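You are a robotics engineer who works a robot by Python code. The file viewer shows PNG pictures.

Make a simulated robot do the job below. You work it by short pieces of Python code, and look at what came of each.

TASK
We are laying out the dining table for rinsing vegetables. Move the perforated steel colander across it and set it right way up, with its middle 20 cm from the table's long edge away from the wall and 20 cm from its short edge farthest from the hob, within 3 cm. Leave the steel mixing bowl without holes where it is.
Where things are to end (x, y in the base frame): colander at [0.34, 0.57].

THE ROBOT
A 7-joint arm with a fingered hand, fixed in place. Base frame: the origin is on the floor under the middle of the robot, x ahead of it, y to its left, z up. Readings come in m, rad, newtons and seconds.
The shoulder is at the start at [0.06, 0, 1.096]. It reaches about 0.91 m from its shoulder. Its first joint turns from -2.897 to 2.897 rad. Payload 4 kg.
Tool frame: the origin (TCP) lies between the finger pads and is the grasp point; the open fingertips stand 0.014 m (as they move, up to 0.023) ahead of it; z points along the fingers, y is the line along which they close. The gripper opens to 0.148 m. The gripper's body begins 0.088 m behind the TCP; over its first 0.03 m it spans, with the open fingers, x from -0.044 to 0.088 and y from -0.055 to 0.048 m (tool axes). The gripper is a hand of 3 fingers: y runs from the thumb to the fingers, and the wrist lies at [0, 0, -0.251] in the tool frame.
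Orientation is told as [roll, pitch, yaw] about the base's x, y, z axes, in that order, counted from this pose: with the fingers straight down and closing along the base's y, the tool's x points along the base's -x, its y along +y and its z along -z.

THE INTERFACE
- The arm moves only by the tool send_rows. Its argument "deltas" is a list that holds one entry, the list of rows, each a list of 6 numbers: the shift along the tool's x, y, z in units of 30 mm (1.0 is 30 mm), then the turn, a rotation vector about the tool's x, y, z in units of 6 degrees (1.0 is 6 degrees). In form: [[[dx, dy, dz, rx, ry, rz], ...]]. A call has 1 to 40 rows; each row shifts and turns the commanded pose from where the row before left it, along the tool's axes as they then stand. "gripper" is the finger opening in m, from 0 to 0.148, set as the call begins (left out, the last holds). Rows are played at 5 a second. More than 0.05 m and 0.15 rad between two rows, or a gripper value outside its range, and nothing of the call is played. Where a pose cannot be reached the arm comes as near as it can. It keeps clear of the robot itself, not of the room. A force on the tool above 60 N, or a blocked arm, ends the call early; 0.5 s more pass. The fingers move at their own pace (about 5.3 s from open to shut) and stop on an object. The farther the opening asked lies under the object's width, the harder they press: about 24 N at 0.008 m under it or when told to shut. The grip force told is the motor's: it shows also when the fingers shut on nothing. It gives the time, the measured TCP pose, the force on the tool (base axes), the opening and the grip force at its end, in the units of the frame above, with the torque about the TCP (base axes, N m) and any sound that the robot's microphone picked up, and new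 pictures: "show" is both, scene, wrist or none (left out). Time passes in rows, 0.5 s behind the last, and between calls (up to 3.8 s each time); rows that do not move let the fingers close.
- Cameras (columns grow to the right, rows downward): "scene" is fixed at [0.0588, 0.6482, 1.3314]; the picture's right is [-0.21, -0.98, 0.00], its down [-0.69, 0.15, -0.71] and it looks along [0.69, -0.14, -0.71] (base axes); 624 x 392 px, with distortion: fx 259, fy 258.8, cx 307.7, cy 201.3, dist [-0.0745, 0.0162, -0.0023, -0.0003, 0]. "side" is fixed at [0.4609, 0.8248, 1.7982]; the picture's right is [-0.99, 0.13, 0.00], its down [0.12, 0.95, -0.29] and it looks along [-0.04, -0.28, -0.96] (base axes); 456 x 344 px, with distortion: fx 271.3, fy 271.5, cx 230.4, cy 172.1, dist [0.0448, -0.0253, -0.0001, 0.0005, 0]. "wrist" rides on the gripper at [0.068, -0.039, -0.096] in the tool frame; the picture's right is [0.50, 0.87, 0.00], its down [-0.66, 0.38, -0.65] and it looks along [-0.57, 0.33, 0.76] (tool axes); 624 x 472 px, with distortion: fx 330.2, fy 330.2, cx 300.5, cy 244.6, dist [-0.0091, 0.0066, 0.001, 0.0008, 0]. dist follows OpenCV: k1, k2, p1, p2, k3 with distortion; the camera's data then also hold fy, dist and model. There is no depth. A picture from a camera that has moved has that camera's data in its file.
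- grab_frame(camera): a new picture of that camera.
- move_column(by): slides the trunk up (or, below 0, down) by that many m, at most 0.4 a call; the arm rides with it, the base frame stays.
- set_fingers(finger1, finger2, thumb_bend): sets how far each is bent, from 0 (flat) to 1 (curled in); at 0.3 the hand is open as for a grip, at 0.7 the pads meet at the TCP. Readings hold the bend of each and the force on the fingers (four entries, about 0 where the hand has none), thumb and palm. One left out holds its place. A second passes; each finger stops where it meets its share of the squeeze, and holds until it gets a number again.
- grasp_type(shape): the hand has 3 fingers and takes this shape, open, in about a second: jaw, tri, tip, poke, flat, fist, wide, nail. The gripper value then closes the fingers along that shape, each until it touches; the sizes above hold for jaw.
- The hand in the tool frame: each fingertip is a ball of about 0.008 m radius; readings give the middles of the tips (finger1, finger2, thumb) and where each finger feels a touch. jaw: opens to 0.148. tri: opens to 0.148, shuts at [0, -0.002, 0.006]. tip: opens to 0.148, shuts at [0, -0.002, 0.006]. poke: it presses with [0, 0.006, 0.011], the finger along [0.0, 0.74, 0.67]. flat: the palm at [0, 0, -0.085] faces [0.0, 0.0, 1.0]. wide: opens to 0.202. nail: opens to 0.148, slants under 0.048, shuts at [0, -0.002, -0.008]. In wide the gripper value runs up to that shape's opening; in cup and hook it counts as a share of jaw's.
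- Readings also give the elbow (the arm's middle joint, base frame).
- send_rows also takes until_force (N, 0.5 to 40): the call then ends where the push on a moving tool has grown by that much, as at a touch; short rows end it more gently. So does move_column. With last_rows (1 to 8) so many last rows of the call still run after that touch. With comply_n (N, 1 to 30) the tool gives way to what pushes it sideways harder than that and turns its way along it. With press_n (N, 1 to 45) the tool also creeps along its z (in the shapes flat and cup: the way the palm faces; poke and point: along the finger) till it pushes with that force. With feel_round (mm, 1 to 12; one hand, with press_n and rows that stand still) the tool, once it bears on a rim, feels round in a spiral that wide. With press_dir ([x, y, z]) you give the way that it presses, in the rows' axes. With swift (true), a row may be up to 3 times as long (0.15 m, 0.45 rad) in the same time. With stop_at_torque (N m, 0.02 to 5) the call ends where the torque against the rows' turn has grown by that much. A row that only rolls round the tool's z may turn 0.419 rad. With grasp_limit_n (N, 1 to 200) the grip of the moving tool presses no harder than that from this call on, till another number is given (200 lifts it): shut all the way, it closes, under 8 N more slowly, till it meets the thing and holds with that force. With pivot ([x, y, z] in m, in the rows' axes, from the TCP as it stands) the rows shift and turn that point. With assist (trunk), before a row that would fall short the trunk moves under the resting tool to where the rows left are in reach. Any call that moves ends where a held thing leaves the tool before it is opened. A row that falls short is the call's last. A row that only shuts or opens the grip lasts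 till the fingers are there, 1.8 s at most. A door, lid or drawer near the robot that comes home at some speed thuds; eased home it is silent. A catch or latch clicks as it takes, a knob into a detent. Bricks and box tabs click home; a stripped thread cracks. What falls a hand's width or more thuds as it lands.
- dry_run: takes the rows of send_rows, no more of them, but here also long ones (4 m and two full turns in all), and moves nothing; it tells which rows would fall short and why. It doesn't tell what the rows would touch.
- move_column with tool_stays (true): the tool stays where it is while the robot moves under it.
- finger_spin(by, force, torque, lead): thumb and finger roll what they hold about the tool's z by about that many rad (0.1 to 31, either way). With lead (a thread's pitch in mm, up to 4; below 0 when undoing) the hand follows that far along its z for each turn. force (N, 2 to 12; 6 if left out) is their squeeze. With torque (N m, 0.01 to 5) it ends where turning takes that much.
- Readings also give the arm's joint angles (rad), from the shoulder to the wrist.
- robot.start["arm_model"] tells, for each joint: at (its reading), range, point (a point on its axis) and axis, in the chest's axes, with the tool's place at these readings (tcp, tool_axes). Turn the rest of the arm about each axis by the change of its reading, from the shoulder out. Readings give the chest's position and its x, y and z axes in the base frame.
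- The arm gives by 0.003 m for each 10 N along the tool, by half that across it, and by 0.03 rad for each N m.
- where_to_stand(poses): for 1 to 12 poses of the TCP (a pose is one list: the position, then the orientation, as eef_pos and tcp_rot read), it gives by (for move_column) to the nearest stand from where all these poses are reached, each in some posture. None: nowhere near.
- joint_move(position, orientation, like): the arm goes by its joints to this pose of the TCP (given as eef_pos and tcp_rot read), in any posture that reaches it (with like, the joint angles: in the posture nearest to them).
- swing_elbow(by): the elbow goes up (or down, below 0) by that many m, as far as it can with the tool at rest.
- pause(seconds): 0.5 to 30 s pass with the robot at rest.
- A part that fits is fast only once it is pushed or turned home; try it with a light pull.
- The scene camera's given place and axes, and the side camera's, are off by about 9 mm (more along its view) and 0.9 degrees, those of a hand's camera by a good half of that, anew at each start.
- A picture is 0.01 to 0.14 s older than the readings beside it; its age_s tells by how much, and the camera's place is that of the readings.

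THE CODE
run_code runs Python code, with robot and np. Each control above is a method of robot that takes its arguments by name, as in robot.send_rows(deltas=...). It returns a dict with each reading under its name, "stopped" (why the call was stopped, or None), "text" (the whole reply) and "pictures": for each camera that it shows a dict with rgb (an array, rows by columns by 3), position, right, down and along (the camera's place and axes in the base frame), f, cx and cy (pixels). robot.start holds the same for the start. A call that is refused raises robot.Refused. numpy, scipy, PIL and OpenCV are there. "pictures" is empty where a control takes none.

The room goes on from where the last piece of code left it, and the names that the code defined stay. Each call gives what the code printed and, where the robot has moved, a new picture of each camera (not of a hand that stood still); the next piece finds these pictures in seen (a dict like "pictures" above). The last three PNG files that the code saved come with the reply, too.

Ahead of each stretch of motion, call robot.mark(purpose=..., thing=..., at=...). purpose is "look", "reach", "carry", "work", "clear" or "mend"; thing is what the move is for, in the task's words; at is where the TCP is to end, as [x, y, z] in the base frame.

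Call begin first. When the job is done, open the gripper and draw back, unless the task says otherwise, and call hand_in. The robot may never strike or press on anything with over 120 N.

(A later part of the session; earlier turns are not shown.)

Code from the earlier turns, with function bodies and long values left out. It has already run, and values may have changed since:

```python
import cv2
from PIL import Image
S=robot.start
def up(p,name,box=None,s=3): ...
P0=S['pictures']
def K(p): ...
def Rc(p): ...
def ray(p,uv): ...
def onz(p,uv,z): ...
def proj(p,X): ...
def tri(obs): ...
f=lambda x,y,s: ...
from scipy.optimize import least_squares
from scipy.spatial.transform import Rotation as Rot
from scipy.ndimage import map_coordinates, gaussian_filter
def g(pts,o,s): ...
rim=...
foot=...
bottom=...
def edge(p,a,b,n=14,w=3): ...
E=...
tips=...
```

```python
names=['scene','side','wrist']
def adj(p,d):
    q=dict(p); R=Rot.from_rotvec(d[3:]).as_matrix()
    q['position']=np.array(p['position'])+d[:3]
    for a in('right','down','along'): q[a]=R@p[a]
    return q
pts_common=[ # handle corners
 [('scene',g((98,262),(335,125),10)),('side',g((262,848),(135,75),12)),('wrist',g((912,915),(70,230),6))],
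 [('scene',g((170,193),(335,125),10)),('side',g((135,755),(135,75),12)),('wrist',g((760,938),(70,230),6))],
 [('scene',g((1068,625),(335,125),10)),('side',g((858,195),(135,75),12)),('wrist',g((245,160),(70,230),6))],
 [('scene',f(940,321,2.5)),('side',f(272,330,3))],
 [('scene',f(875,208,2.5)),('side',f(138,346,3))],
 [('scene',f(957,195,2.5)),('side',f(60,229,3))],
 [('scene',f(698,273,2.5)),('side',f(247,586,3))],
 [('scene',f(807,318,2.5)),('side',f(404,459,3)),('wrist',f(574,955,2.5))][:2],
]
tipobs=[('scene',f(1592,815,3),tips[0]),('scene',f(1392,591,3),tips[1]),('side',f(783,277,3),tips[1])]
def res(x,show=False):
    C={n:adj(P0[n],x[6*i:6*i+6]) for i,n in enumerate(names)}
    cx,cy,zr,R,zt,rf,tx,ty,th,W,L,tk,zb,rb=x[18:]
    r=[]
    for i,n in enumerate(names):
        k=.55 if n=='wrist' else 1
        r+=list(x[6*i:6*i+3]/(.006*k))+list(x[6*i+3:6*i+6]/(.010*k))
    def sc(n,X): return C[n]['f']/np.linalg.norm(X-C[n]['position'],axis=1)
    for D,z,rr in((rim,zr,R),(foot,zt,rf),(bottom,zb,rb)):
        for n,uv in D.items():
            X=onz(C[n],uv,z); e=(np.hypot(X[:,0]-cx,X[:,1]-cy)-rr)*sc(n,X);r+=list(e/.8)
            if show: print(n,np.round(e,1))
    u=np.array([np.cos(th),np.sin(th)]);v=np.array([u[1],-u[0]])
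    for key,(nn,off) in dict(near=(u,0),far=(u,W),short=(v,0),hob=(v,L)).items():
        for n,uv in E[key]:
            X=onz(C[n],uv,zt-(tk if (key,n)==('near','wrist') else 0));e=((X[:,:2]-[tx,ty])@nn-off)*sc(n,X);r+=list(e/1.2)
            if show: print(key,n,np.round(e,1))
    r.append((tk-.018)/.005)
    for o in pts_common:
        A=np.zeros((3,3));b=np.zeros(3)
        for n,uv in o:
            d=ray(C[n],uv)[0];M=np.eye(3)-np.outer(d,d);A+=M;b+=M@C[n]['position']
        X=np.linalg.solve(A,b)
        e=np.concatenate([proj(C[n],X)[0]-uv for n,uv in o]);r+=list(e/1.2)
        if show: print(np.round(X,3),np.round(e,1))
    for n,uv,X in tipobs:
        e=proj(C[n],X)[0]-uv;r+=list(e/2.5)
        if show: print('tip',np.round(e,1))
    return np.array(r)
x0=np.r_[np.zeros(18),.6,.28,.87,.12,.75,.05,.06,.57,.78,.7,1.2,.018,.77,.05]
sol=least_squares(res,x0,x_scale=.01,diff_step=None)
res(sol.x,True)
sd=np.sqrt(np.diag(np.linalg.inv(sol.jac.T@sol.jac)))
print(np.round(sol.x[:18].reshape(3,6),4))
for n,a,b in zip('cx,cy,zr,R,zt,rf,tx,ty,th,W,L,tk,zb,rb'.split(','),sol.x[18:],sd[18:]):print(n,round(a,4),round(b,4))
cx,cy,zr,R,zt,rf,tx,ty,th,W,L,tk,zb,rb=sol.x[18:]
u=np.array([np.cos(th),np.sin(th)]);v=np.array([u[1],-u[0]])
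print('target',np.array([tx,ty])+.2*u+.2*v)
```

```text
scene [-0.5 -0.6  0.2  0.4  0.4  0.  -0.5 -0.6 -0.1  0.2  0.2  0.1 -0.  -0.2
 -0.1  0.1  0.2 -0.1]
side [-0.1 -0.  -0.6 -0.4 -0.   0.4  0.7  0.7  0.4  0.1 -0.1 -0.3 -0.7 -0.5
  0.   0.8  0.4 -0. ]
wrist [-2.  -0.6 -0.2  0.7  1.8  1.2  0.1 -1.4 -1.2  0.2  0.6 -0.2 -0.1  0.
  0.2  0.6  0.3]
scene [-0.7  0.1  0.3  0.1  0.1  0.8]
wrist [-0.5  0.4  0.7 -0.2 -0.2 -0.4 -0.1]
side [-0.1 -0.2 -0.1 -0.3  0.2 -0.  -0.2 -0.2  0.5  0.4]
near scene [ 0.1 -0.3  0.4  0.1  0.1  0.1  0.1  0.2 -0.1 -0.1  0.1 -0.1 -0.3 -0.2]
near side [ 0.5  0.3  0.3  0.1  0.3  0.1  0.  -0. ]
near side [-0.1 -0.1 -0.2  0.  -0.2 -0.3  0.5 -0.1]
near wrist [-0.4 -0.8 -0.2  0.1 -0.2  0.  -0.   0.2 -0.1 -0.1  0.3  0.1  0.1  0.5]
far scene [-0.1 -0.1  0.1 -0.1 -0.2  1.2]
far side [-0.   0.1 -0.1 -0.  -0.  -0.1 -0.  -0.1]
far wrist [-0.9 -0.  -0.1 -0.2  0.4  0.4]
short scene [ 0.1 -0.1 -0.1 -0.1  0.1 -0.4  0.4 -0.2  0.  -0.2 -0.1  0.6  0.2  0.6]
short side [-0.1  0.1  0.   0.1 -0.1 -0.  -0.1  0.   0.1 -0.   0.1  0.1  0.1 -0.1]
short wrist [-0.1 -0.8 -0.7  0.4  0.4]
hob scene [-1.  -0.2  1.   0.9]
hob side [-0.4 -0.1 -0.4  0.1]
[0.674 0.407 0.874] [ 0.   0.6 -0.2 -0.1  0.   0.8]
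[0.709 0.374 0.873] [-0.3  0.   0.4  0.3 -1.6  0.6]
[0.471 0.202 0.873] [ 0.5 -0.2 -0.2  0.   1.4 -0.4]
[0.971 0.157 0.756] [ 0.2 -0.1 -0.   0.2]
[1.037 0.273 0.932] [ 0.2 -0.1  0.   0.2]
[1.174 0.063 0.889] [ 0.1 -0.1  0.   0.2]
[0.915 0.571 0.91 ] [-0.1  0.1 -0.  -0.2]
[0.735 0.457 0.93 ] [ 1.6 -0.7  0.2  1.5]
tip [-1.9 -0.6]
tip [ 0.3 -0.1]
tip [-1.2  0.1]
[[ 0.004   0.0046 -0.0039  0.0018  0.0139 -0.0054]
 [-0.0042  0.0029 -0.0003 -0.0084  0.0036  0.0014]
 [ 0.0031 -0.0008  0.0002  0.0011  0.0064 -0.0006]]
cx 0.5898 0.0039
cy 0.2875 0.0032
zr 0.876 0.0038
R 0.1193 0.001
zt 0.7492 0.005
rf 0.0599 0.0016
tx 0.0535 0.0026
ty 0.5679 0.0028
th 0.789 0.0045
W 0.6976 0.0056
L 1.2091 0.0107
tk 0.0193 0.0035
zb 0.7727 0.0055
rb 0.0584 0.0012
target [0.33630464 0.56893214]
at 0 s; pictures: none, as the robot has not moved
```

```python
C={n:adj(P0[n],sol.x[6*i:6*i+6]) for i,n in enumerate(names)}
sil={'wrist':g([(150,305),(230,240),(350,180),(480,140),(910,265),(970,340),(1010,430),(1040,530)],(70,230),6),
'scene':g([(203,490),(225,560),(270,635),(680,775),(780,732)],(335,125),10)}
zz=np.linspace(zb,zr,60)
env=[]
for n,uv in sil.items():
    for q in uv:
        d=np.array([np.hypot(*(onz(C[n],q,z)[0,:2]-[cx,cy])) for z in zz]);env.append(d)
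env=np.array(env)
def prof(a,z): 
    t=(zr-z)/(zr-zb); return a[0]-a[1]*t-a[2]*t**2-(a[0]-a[1]-a[2]-rb)*t**4
s2=least_squares(lambda a:np.r_[(env-prof(a,zz)).min(1),a[0]-.113],[.113,.01,.02])
print(s2.x,np.round(s2.fun,4))
for i in range(59,-1,-6): print(round(zr-zz[i],3),round(env[:,i].min(),4),round(prof(s2.x,zz[i]),4))
inner=g([(510,160),(155,470),(860,470),(480,790),(250,280),(780,270),(230,690)],(135,75),12)
X=onz(C['side'],inner,zr);print(np.hypot(X[:,0]-cx,X[:,1]-cy))
# chair backs
print(tri([(C['scene'],f(1122,552,2.5)),(C['side'],f(634,275,3))]))
print(tri([(C['scene'],f(1110,590,2.5)),(C['side'],f(675,293,3)),(C['wrist'],f(370,370,2.5))]))
print(onz(C['side'],[f(478,707,3),f(595,670,3)],.91))
up(P0['scene'],'a.png',(440,110,624,290),7)
```

```text
[0.11299001 0.01226505 0.0185132 ] [-0.0003 -0.     -0.0012 -0.0006  0.0001 -0.0001 -0.0012 -0.0001  0.0011
  0.0012  0.0006  0.0008 -0.0002 -0.    ]
0.0 0.1201 0.113
0.011 0.1141 0.1115
0.021 0.1098 0.1097
0.032 0.1072 0.1073
0.042 0.1043 0.1043
0.053 0.0992 0.1004
0.063 0.0941 0.0953
0.074 0.0883 0.0888
0.084 0.0805 0.0803
0.095 0.0734 0.0695
[0.1104534  0.11058578 0.1114881  0.11187295 0.108071   0.1093097
 0.1129019 ]
(array([0.45177777, 0.12569628, 0.73973134]), [array([ 2.4, -0.7]), array([-0.2,  1.6])])
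(array([0.3959336 , 0.18285821, 0.75994116]), [array([ 3.7, -2.1]), array([0. , 2.9]), array([-0.7, -1.6])])
[[0.67155449 0.73541909 0.91      ]
 [0.54529843 0.71305488 0.91      ]]
at 0 s; pictures: a.png
```

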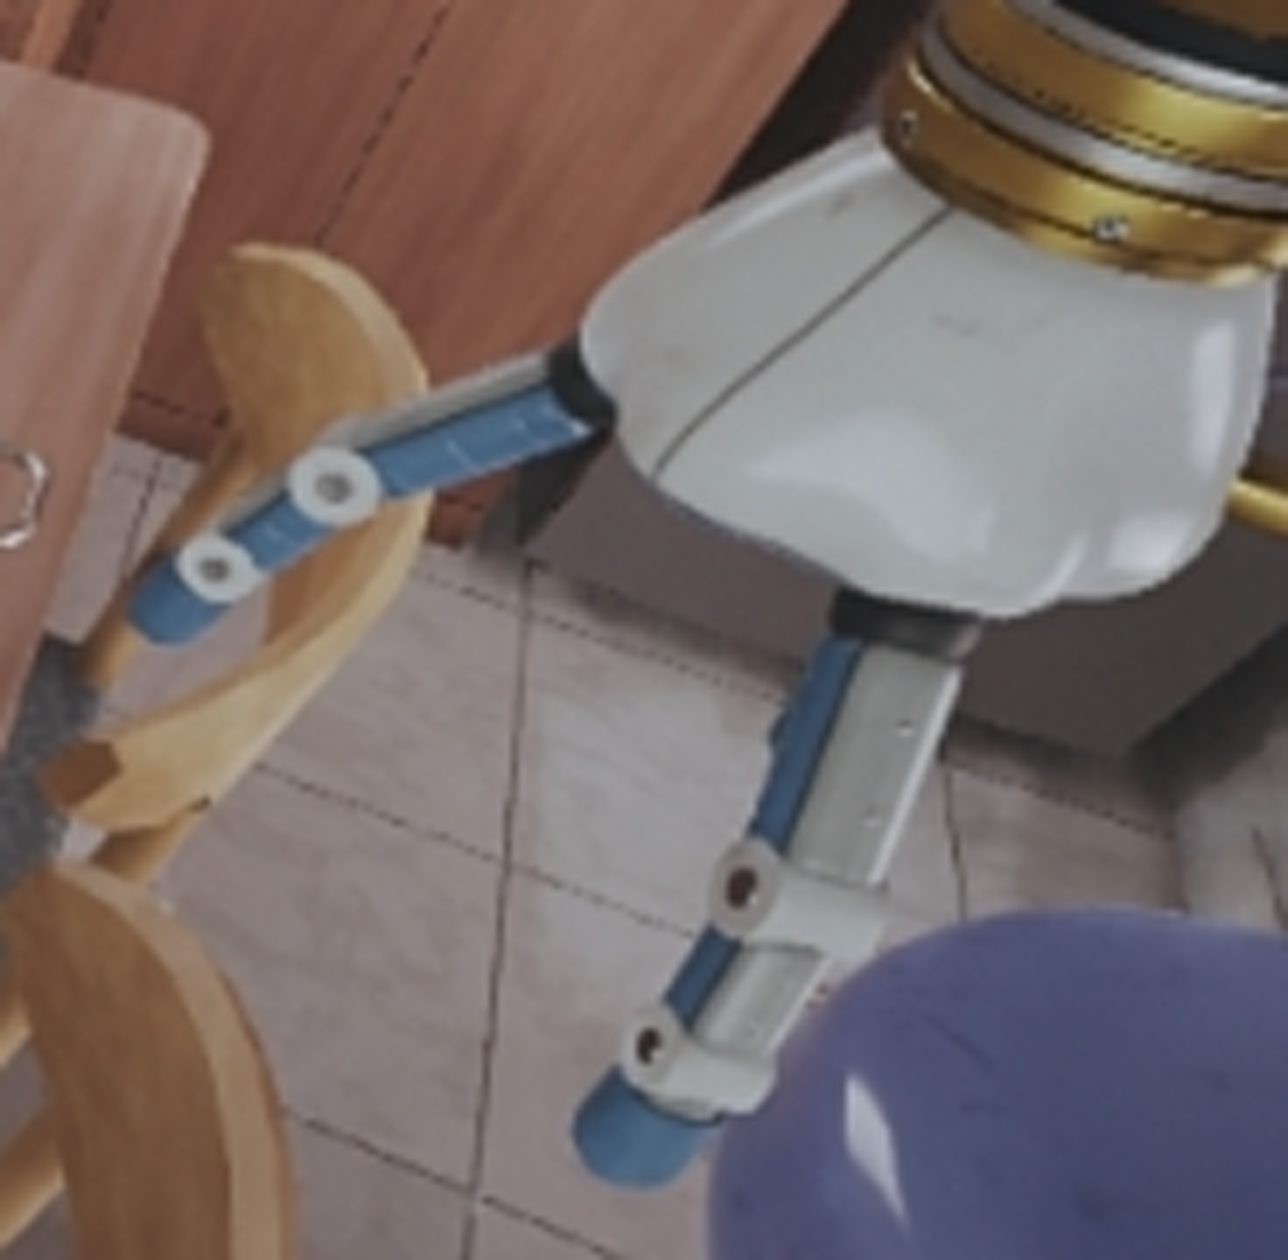

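```python
R0=np.diag([-1.,1,-1])
def Rof(rpy): return Rot.from_euler('xyz',rpy).as_matrix()@R0
def rows_from(p,Rm,poses):
    out=[]
    for q,Rq in poses:
        out.append(list(Rm.T@(q-p)/.03)+list(Rot.from_matrix(Rm.T@Rq).as_rotvec()/np.radians(6)))
        p,Rm=q,Rq
    return [[[float(v) for v in r] for r in out]]
def bez(ctrl,Ra,Rb,n):
    from math import comb
    ctrl=np.array(ctrl,float);m=len(ctrl)-1;t=np.linspace(0,1,400)
    B=sum(comb(m,i)*((1-t)**(m-i)*t**i)[:,None]*ctrl[i] for i in range(m+1))
    s=np.r_[0,np.cumsum(np.linalg.norm(np.diff(B,axis=0),axis=1))];s/=s[-1]
    w=Rot.from_matrix(Ra.T@Rb).as_rotvec();out=[]
    for k in range(1,n+1):
        e=.5-.5*np.cos(np.pi*k/n)
        out.append((np.array([np.interp(e,s,B[:,j]) for j in range(3)]),Ra@Rot.from_rotvec(w*e).as_matrix()))
    return out
Rg=Rof([np.radians(18),0,0])
wall=np.array([cx,cy-.101,zr-.05])
G=wall-Rg@np.array([0,-.002,.006])
pre=G+Rg@np.array([0,.015,-.10])
print(G,pre)
p0=np.array(S['eef_pos']);Rs=Rof(S['tcp_rot'])
path=bez([p0,pre-Rg[:,2]*.09,pre],Rs,Rg,17)
rows=rows_from(p0,Rs,path)
print(np.max(np.linalg.norm(np.array(rows[0])[:,:3],axis=1))*.03)
T=np.array([.339,.570])
Gt=G+np.r_[T-[cx,cy],0]
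d=robot.dry_run(deltas=rows_from(p0,Rs,path+[(G,Rg),(G+[0,0,.07],Rg),(Gt+[0,0,.07],Rg),(Gt,Rg),(Gt-Rg[:,2]*.16,Rg)]))
print(d['text'])
```

```text
[0.58978137 0.18654033 0.8323735 ] [0.58978137 0.16990448 0.93211441]
0.03892164662979696
every row is in reach
fingertips at the last pose, as now bent (base frame): [[0.267, 0.459, 0.99], [0.409, 0.459, 0.99], [0.338, 0.342, 0.952]]
at 0 s; pictures: scene, wrist, side
```

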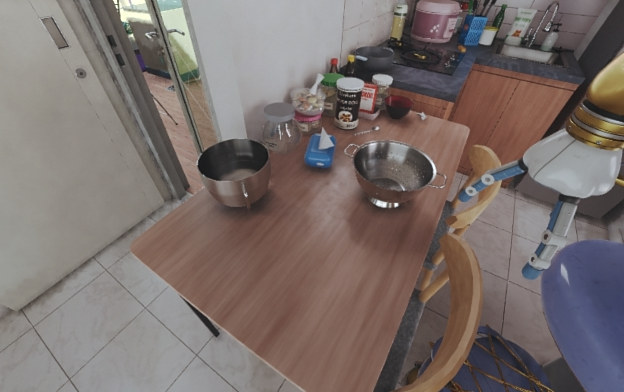

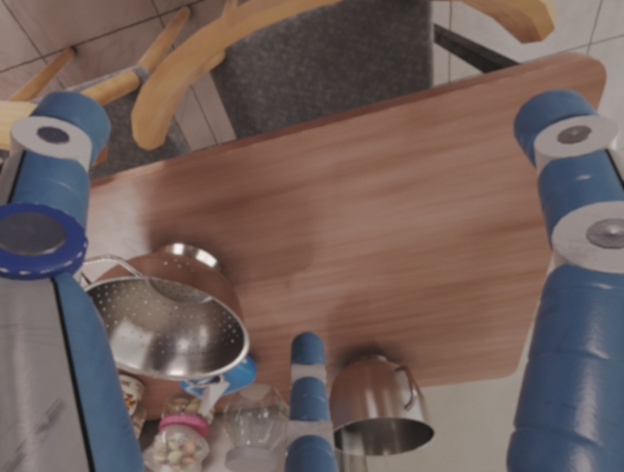

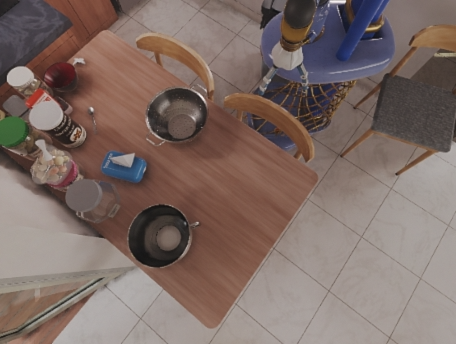

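```python
robot.mark(purpose='reach',thing='colander',at=[float(v) for v in G])
r=robot.send_rows(deltas=rows,gripper=0.07,show='both')
print(r['text'])
def circ(c,z,R_,n=90): a=np.linspace(0,2*np.pi,n,endpoint=False); return np.c_[c[0]+R_*np.cos(a),c[1]+R_*np.sin(a),np.full(n,z)]
def over(p,name,Xs,s=2.5):
    im=cv2.resize(p['rgb'],None,fx=s,fy=s,interpolation=cv2.INTER_CUBIC)
    for X in Xs:
        X=X[(X-p['position'])@p['along']>.02]
        for q in proj(p,X):
            if np.all(np.abs(q)<2000): cv2.circle(im,tuple(int(round(v)) for v in (q+.5)*s-.5),2,(0,255,0),-1)
    Image.fromarray(im).save(name)
def wadj(p,r):
    Q=Rof(r['tcp_rot'])@Rs.T; d=sol.x[12:18]; return adj(p,np.r_[Q@d[:3],Q@d[3:]])
W1=wadj(r['pictures']['wrist'],r); r1=r
over(W1,'w.png',[circ((cx,cy),zr,R),circ((cx,cy),zb,rb)])
```

```text
clock: 3.8
eef_pos: [0.5895, 0.1698, 0.9309]
tcp_rot: [0.309, 0.005, 0.0]
wrist_force: [-0.3, -0.1, 0.5]
moment: [0.04, 0.0, 0.0]
grip_width: 0.0694
grip_force: 0.1
shape: jaw
bend: [0.51, 0.51, 0.51]
finger forces: [0.1, 0.0, 0.0, 0.0, 0.0, 0.0]
fingertips: [[0.0371, 0.0205, 0.0059], [-0.0366, 0.0214, 0.006], [-0.0002, -0.0435, 0.0055]]
joint angles: [-0.258, 0.735, -0.129, 1.445, 0.48, 0.976, -1.681]
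elbow: [0.3052, 0.0602, 1.3227]
joints allow a turn about the tool's z of: [5.061, -2.269]
trunk travel left (down, up): [-0.531, 0.059]
chest position: [0.0005, 0.0006, 1.0967]
chest axes: [[1.0, 0.0, -0.0001], [0.0, 1.0, -0.0001], [0.0001, 0.0001, 1.0]]
at 4 s; pictures: scene, wrist, side, w.png
```

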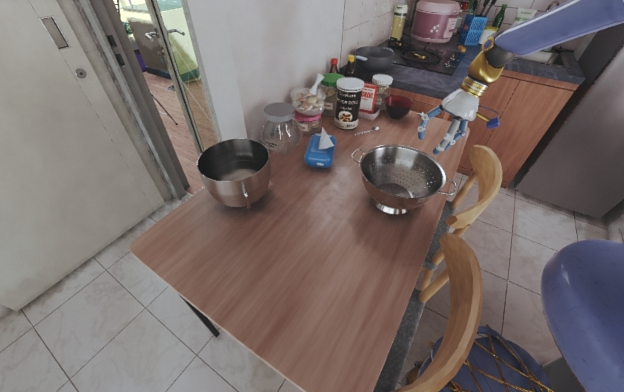

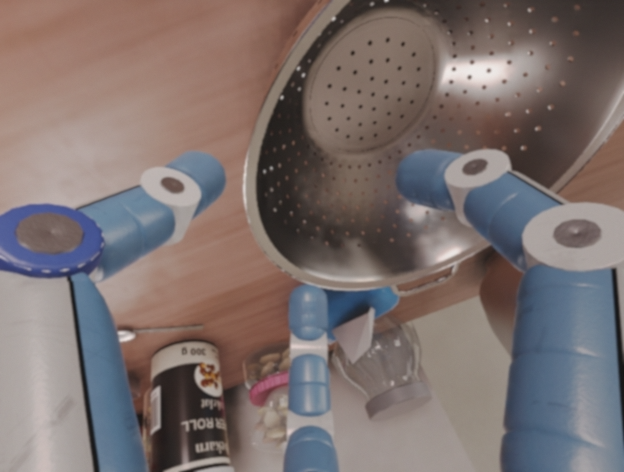

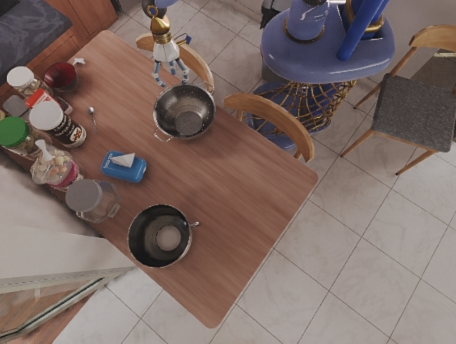

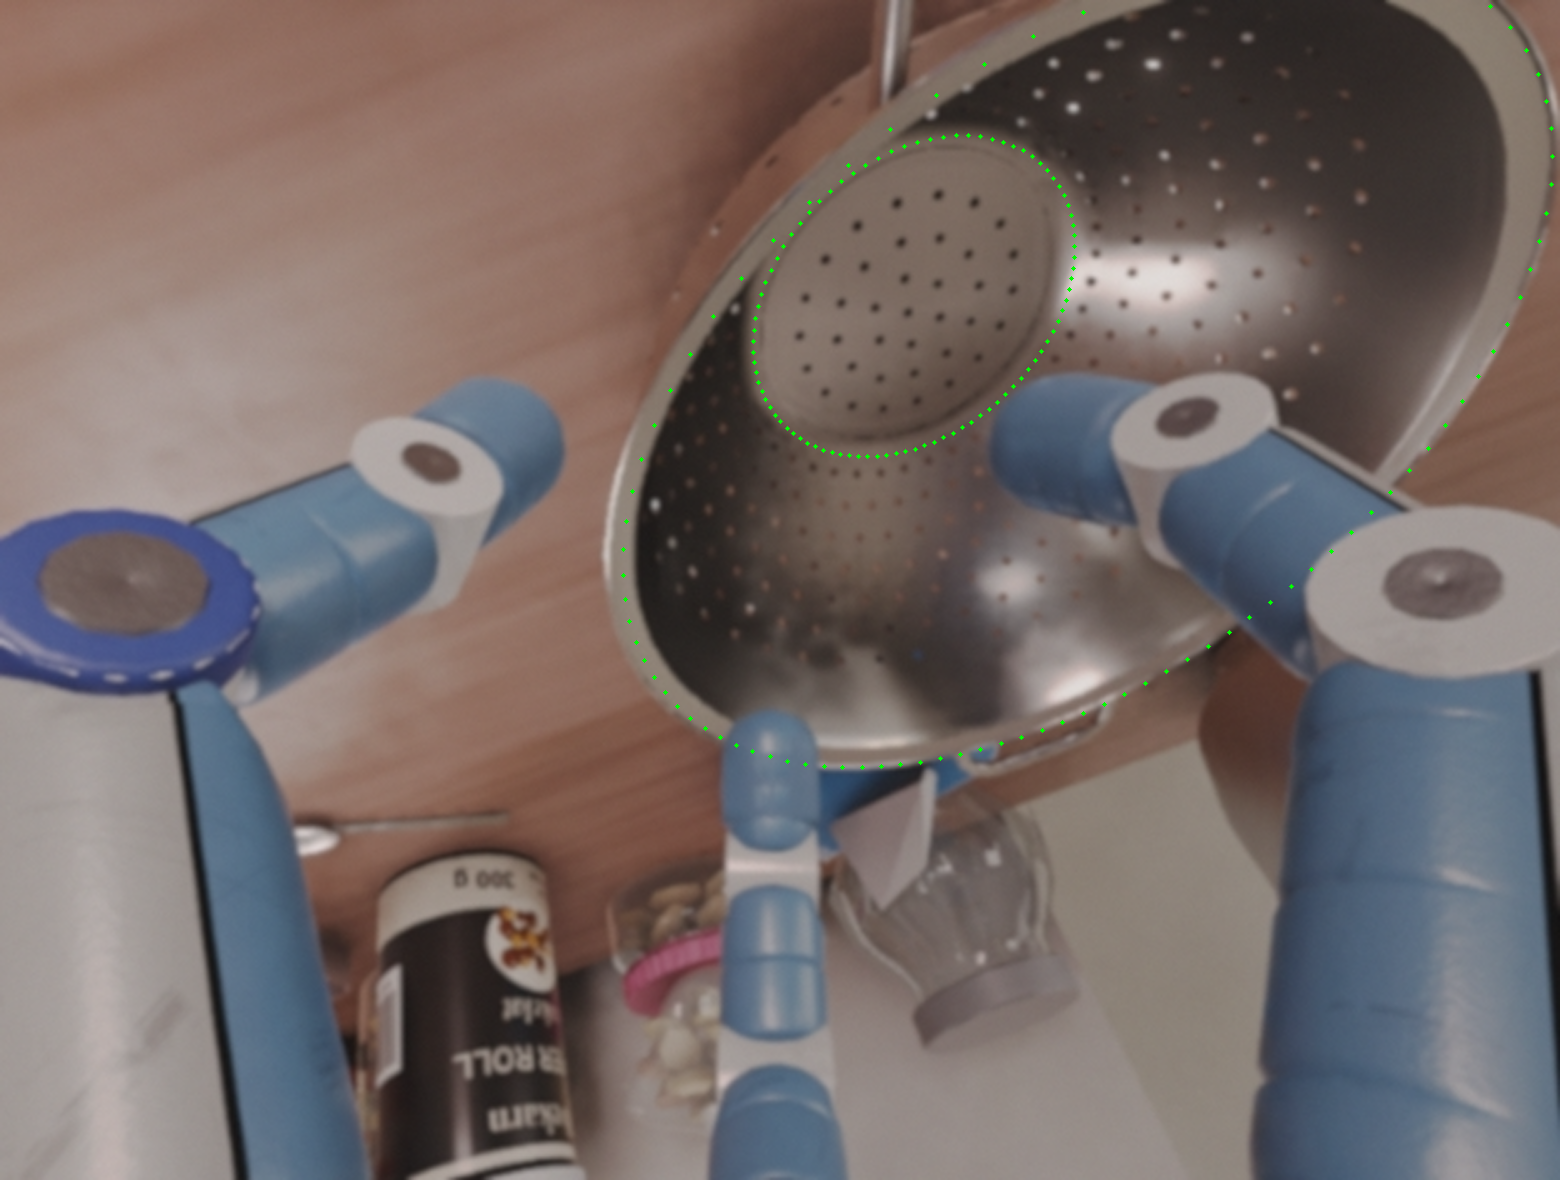

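```python
N={n:robot.grab_frame(camera=n) for n in names}
print(N['wrist']['text'])
N={n:N[n]['pictures'][n] for n in names}
print(r1['pictures'].keys())
b=(335,110,480,230)
ims=[P0['scene'],r1['pictures']['scene'],seen['scene'],N['scene']]
cr=[cv2.resize(p['rgb'][b[1]:b[3],b[0]:b[2]],None,fx=5,fy=5,interpolation=cv2.INTER_CUBIC) for p in ims]
Image.fromarray(np.vstack([np.hstack(cr[:2]),np.hstack(cr[2:])])).save('a.png')
up(N['side'],'b.png',(140,70,225,150),12)
W2=wadj(N['wrist'],r1)
over(W2,'w.png',[circ((cx,cy),zr,R),circ((cx,cy),zb,rb)])
```

```text
taken
dict_keys(['scene', 'wrist'])
at 4 s; pictures: a.png, b.png, w.png
```

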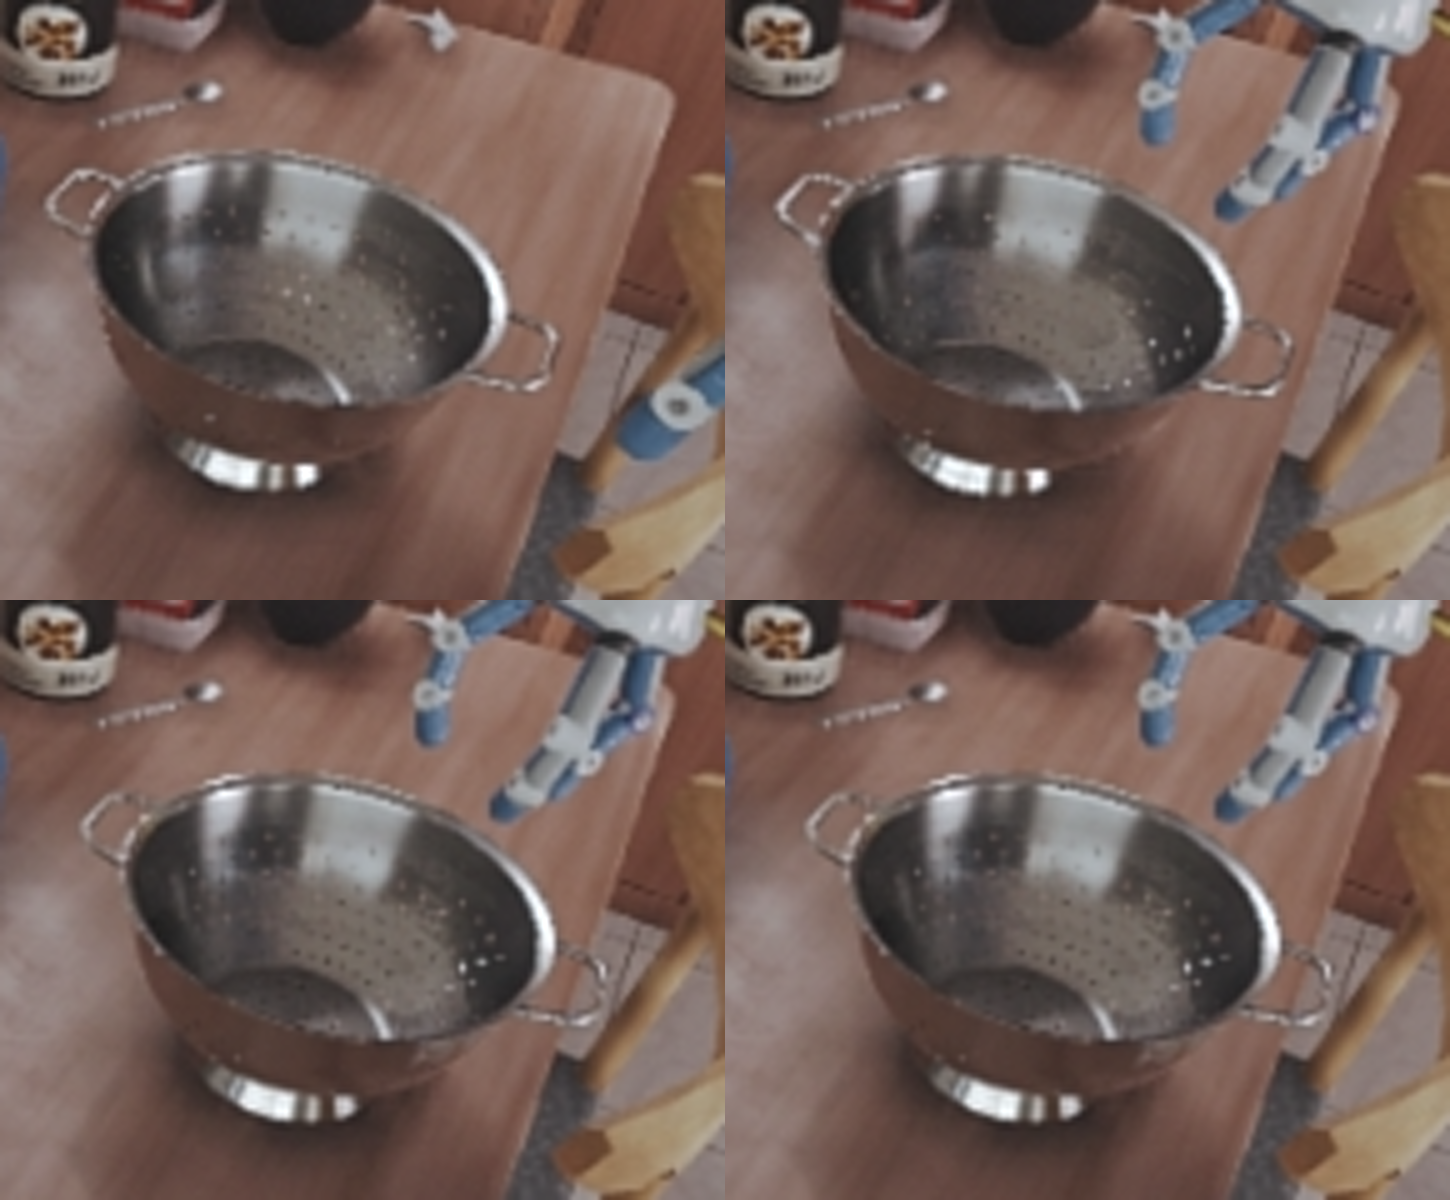

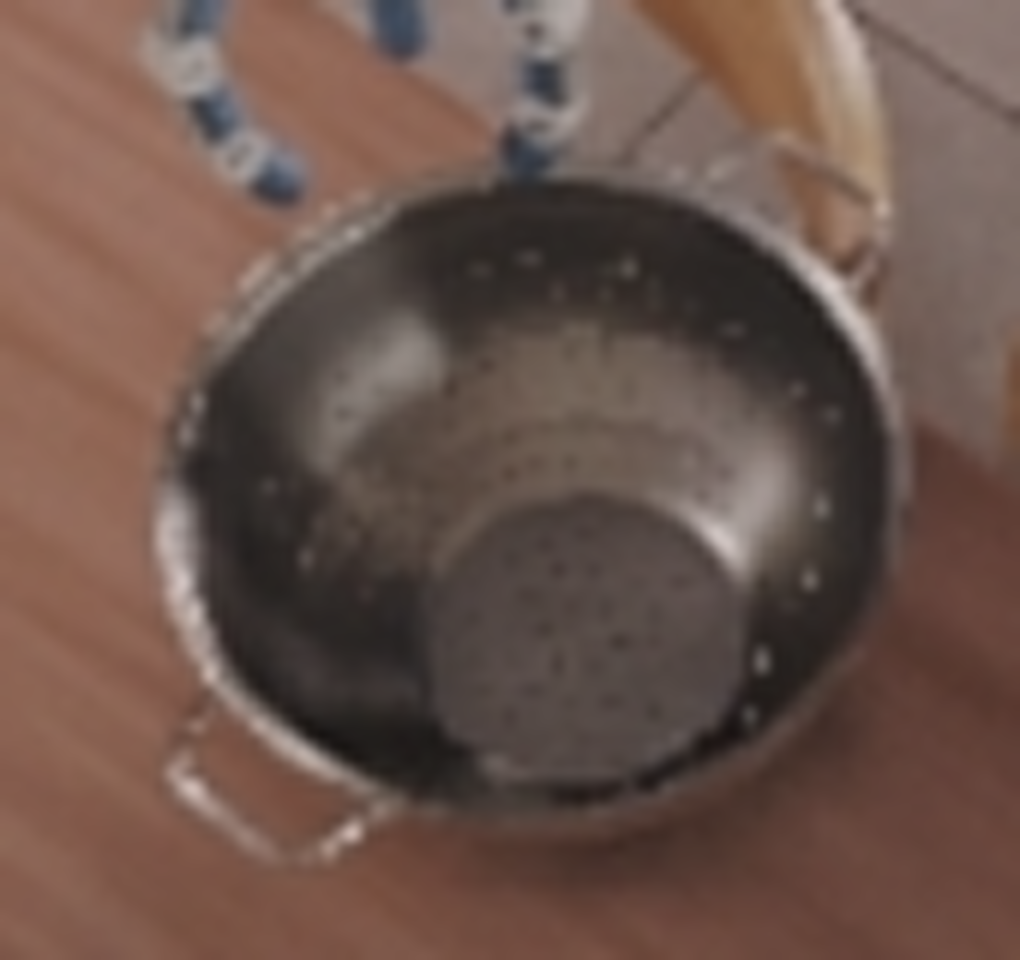

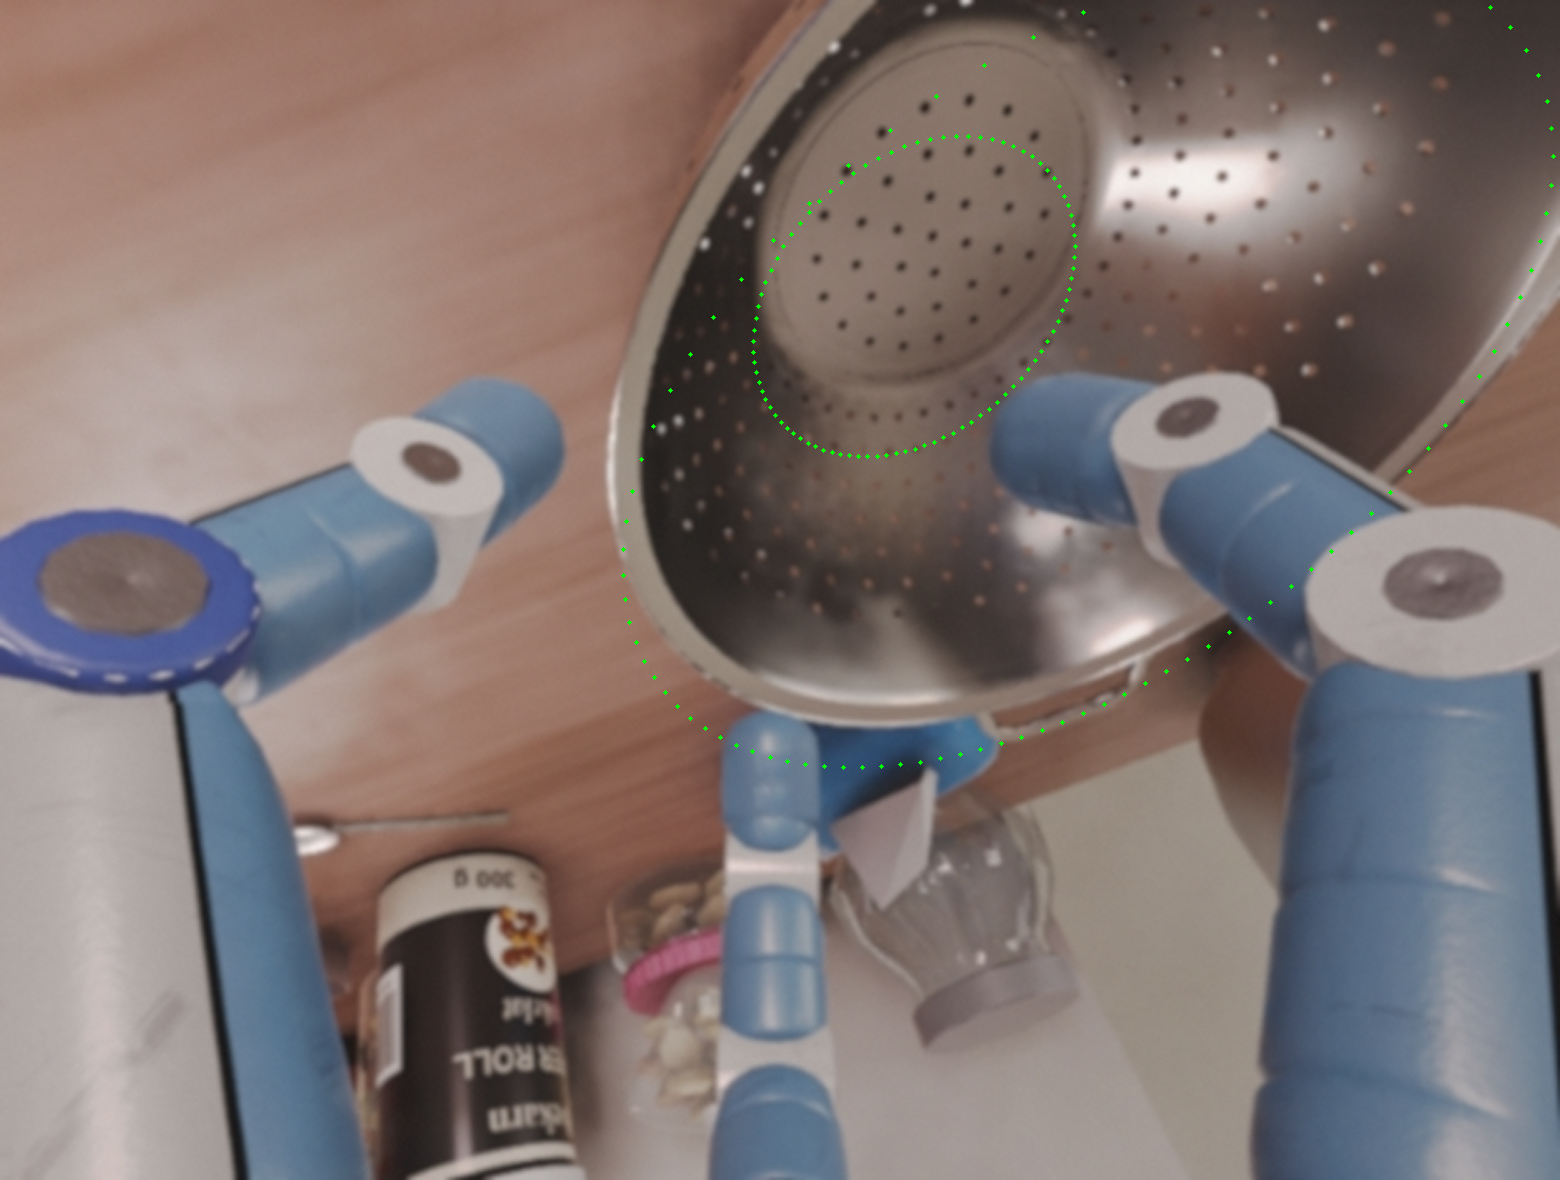

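```python
rim2=[(C['scene'],g([(122,875),(140,825),(200,785),(290,772),(400,793),(490,845),(545,910),(553,960),(510,1015),(420,1042),(320,1037),(220,1000),(150,940)],(335,110-120),5)),
(C['side'],g([(540,165),(400,190),(260,270),(180,400),(155,520),(185,650),(270,750),(400,810),(540,830),(700,785),(840,665),(908,480),(880,330),(790,230)],(140,70),12)),
(W2,g([(820,5),(730,135),(660,255),(618,380),(606,480),(622,580),(680,660),(770,712),(900,728),(1040,702),(1200,632),(1440,440),(1550,290)],(0,0),2.5))]
def rr(a,obs=rim2,sep=False):
    out=[]
    for p,uv in obs:
        X=onz(p,uv,a[2]);out+=list((np.hypot(X[:,0]-a[0],X[:,1]-a[1])-a[3])*1000)
    return np.array(out)
s3=least_squares(rr,[cx,cy,zr,R]);print(s3.x,np.round(s3.fun,1))
for o in rim2: print(least_squares(lambda a:rr([a[0],a[1],zr,a[2]],[o]),[cx,cy,R]).x)
print(onz(W2,f(932,236,2.5),zb))
N2={n:robot.grab_frame(camera=n)['pictures'][n] for n in names}
print([np.abs(cv2.GaussianBlur(N2[n]['rgb'].astype(float)-N[n]['rgb'],(5,5),0)).max() for n in names])
```

```text
[0.56309188 0.27592995 0.87621073 0.12016965] [-1.9 -2.8 -2.2 -1.2 -1.9 -4.8 -1.6  0.6  0.5  0.3  1.5  0.8 -1.9 -4.
 -3.8 -1.9 -4.1 -2.3 -0.3 -0.2 -1.7  0.2 -0.4 -1.4  0.2  3.4  2.2  0.7
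  0.   1.2  2.1  3.1  4.4  3.8  3.7  3.9  4.4  4.7  0.8 -4.2]
[0.56155248 0.27627875 0.11899115]
[0.56139391 0.27666557 0.11929126]
[0.56726532 0.2761483  0.12127377]
[[0.56456348 0.2733041  0.77271749]]
[np.float64(2.29296875), np.float64(2.0703125), np.float64(6.71875)]
at 4 s; pictures: none, as the robot has not moved
```

```python
c1=np.array([.563,.2748])
wall=np.array([c1[0],c1[1]-.101,zr-.05])
G=wall-Rg@np.array([0,-.002,.006])
p=np.array(r1['eef_pos']);Rp=Rof(r1['tcp_rot'])
end=G+Rg@np.array([0,.012,0])
path=bez([p,G+Rg@np.array([0,.015,-.09]),G+Rg@np.array([0,.015,-.07]),end],Rp,Rg,9)
tp=np.array(r1['fingertips'])
for q,Rq in path:
    X=q+tp@Rq.T; print(np.round(np.hypot(*(X[:,:2]-c1).T),3),np.round(X[:,2]-zr,3))
robot.mark(purpose='reach',thing='colander',at=[float(v) for v in G])
r=robot.send_rows(deltas=rows_from(p,Rp,path),show='both')
print(r['text']); r2=r
over(wadj(r['pictures']['wrist'],r),'w.png',[circ(c1,zr,R,200),circ(c1,zb,rb)])
up(r['pictures']['scene'],'a.png',(345,100,505,230),8)
```

```text
[0.086 0.103 0.148] [0.055 0.054 0.035]
[0.09  0.101 0.149] [0.05  0.05  0.031]
[0.093 0.097 0.149] [0.039 0.039 0.02 ]
[0.092 0.092 0.146] [0.023 0.023 0.003]
[0.088 0.088 0.141] [ 0.004  0.004 -0.015]
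[0.084 0.083 0.137] [-0.013 -0.013 -0.032]
[0.081 0.08  0.133] [-0.027 -0.027 -0.046]
[0.078 0.077 0.13 ] [-0.036 -0.036 -0.055]
[0.078 0.077 0.129] [-0.039 -0.039 -0.059]
clock: 6.1
eef_pos: [0.5638, 0.1849, 0.836]
tcp_rot: [0.317, -0.005, 0.001]
wrist_force: [0.2, 0.0, 0.3]
moment: [0.01, 0.02, -0.03]
grip_width: 0.0694
grip_force: 0.0
shape: jaw
bend: [0.51, 0.51, 0.51]
finger forces: [0.0, 0.1, 0.0, 0.0, 0.1, 0.1]
fingertips: [[0.0371, 0.0205, 0.0059], [-0.0366, 0.0214, 0.006], [-0.0002, -0.0435, 0.0055]]
joint angles: [-0.26, 0.836, -0.072, 1.593, 0.562, 0.723, -1.787]
elbow: [0.327, 0.07, 1.2934]
joints allow a turn about the tool's z of: [5.061, -2.269]
trunk travel left (down, up): [-0.531, 0.059]
chest position: [0.0, 0.0001, 1.0951]
chest axes: [[1.0, 0.0, -0.0001], [0.0, 1.0, -0.0001], [0.0001, 0.0001, 1.0]]
at 6 s; pictures: scene, wrist, side, w.png, a.png
```

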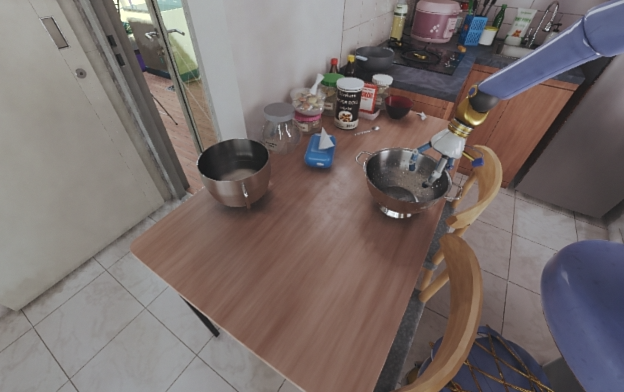

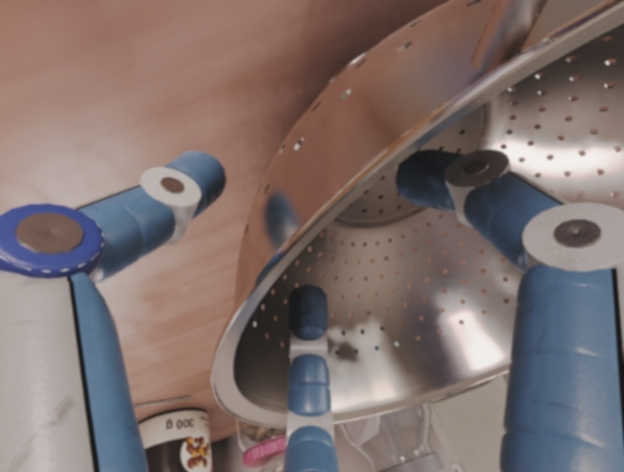

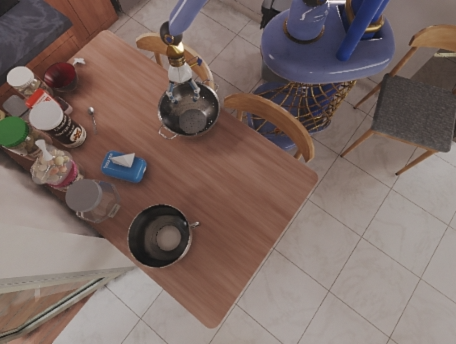

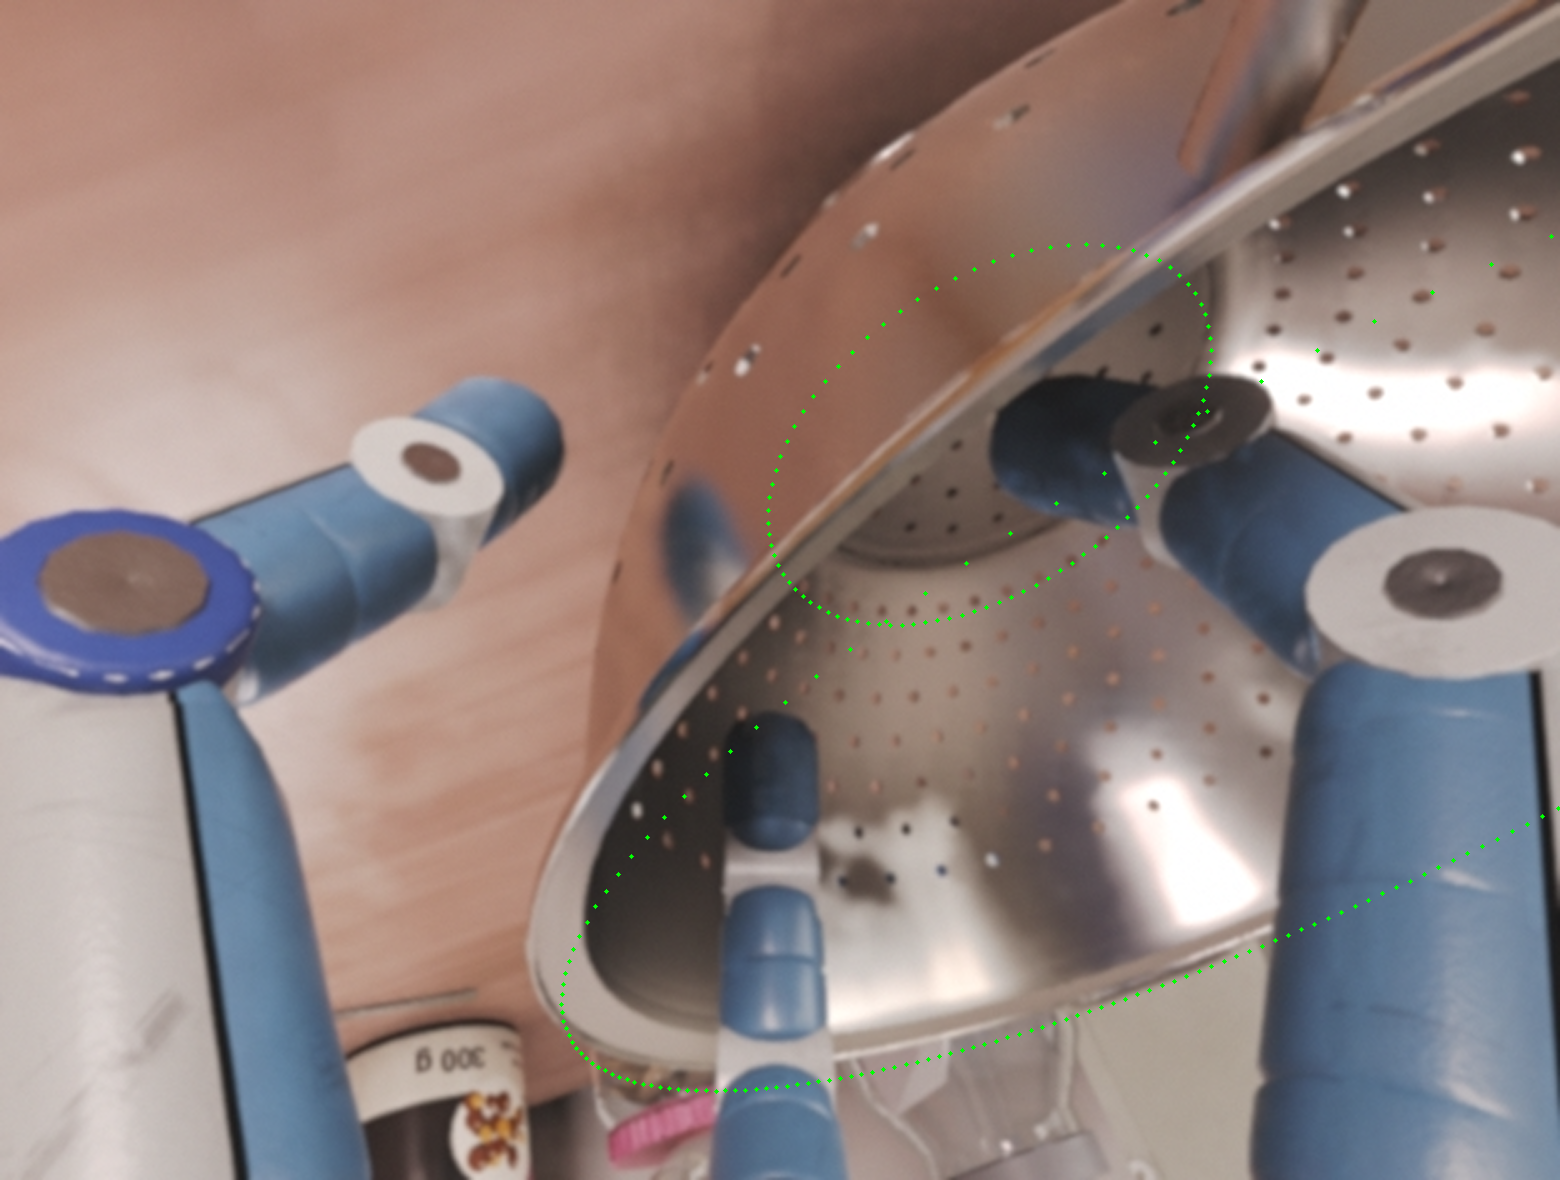

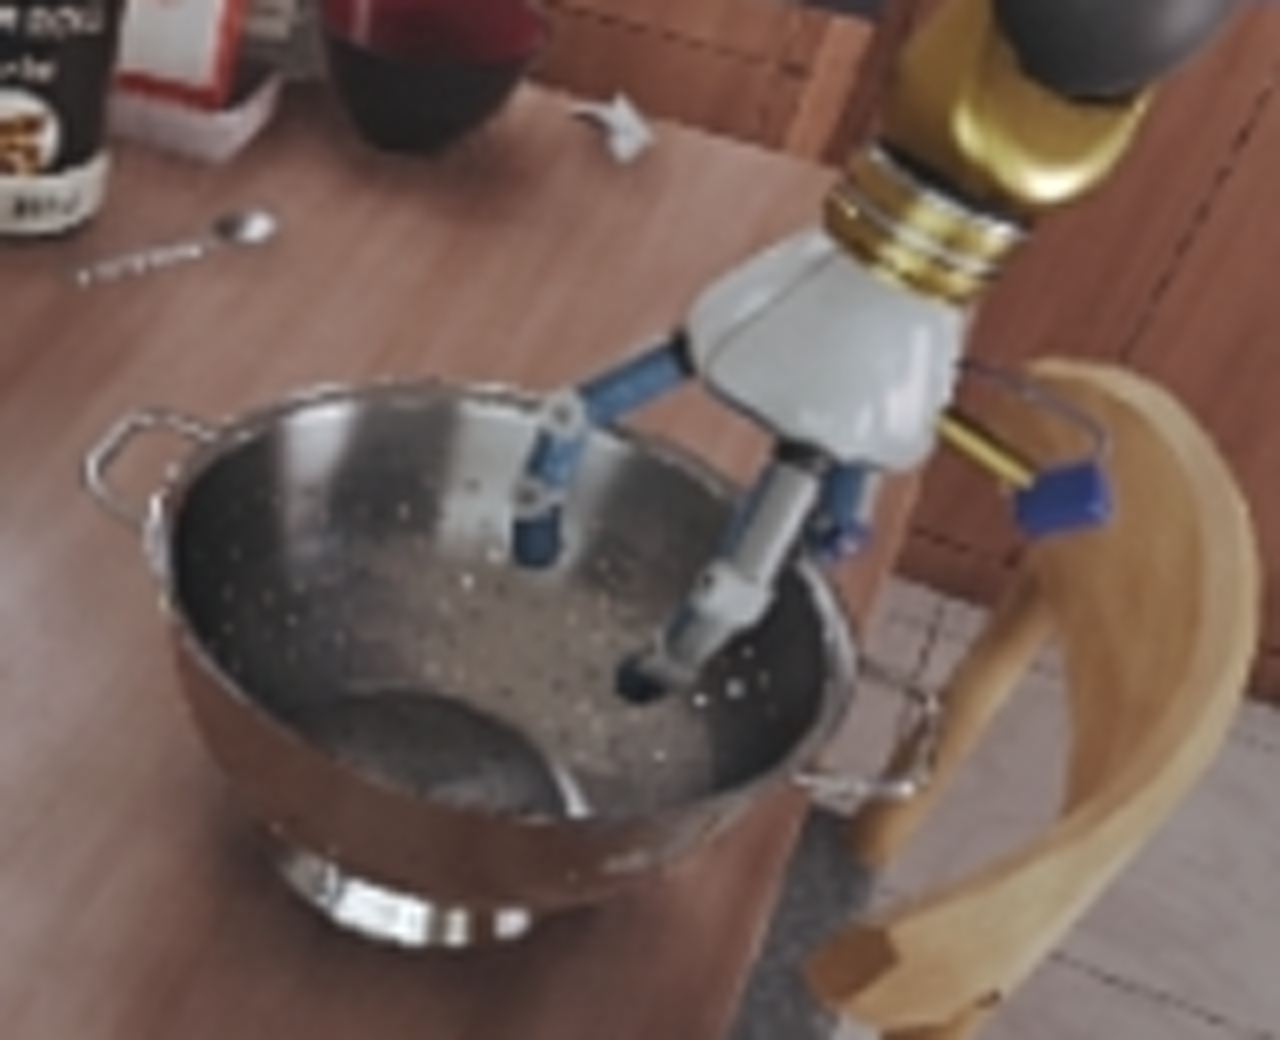

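```python
for n in ('scene','wrist'):
    print(n,np.abs(cv2.GaussianBlur(seen[n]['rgb'].astype(float)-r2['pictures'][n]['rgb'],(5,5),0)).max())
W3=wadj(r2['pictures']['wrist'],r2)
rim3=[(C['scene'],g([(148,540),(185,460),(290,397),(430,378),(780,540),(840,610),(857,670),(800,765),(650,817),(500,815),(350,770),(220,670)],(345,100),8)),
(W3,g([(1530,5),(1300,135),(1100,268),(900,430),(720,600),(590,775),(530,910),(545,1000),(620,1055),(700,1068),(900,1050),(1100,1000),(1260,945)],(0,0),2.5))]
s3=least_squares(lambda a:rr(a,rim3),[cx,cy,zr,R]);print(s3.x,np.round(s3.fun,1))
for o in rim3: print(least_squares(lambda a:rr([a[0],a[1],zr,R],[o]),[cx,cy]).x)
over(wadj(seen['wrist'],r2),'w.png',[circ(s3.x,s3.x[2],s3.x[3],200),circ(s3.x,zb,rb)])
over(adj(seen['side'],sol.x[6:12]),'b.png',[circ(s3.x,s3.x[2],s3.x[3],30),circ(s3.x,zb,rb,12)],4)
print('from edge',(s3.x[:2]-[tx,ty])@u)
```

```text
scene 2.1015625
wrist 30.0390625
[0.54451584 0.26741621 0.87693098 0.11993777] [  1.5  -1.3  -2.3  -0.9 -10.3  -3.6  -0.7  -1.5  -2.    0.1   1.4  -2.2
   0.7   1.7   2.5   2.8   3.3   3.    3.2   2.2   0.8  -1.   -3.7   0.4
   5.8]
[0.54508526 0.26917214]
[0.54875782 0.26625081]
from edge 0.1327087778521703
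at 6 s; pictures: w.png, b.png
```

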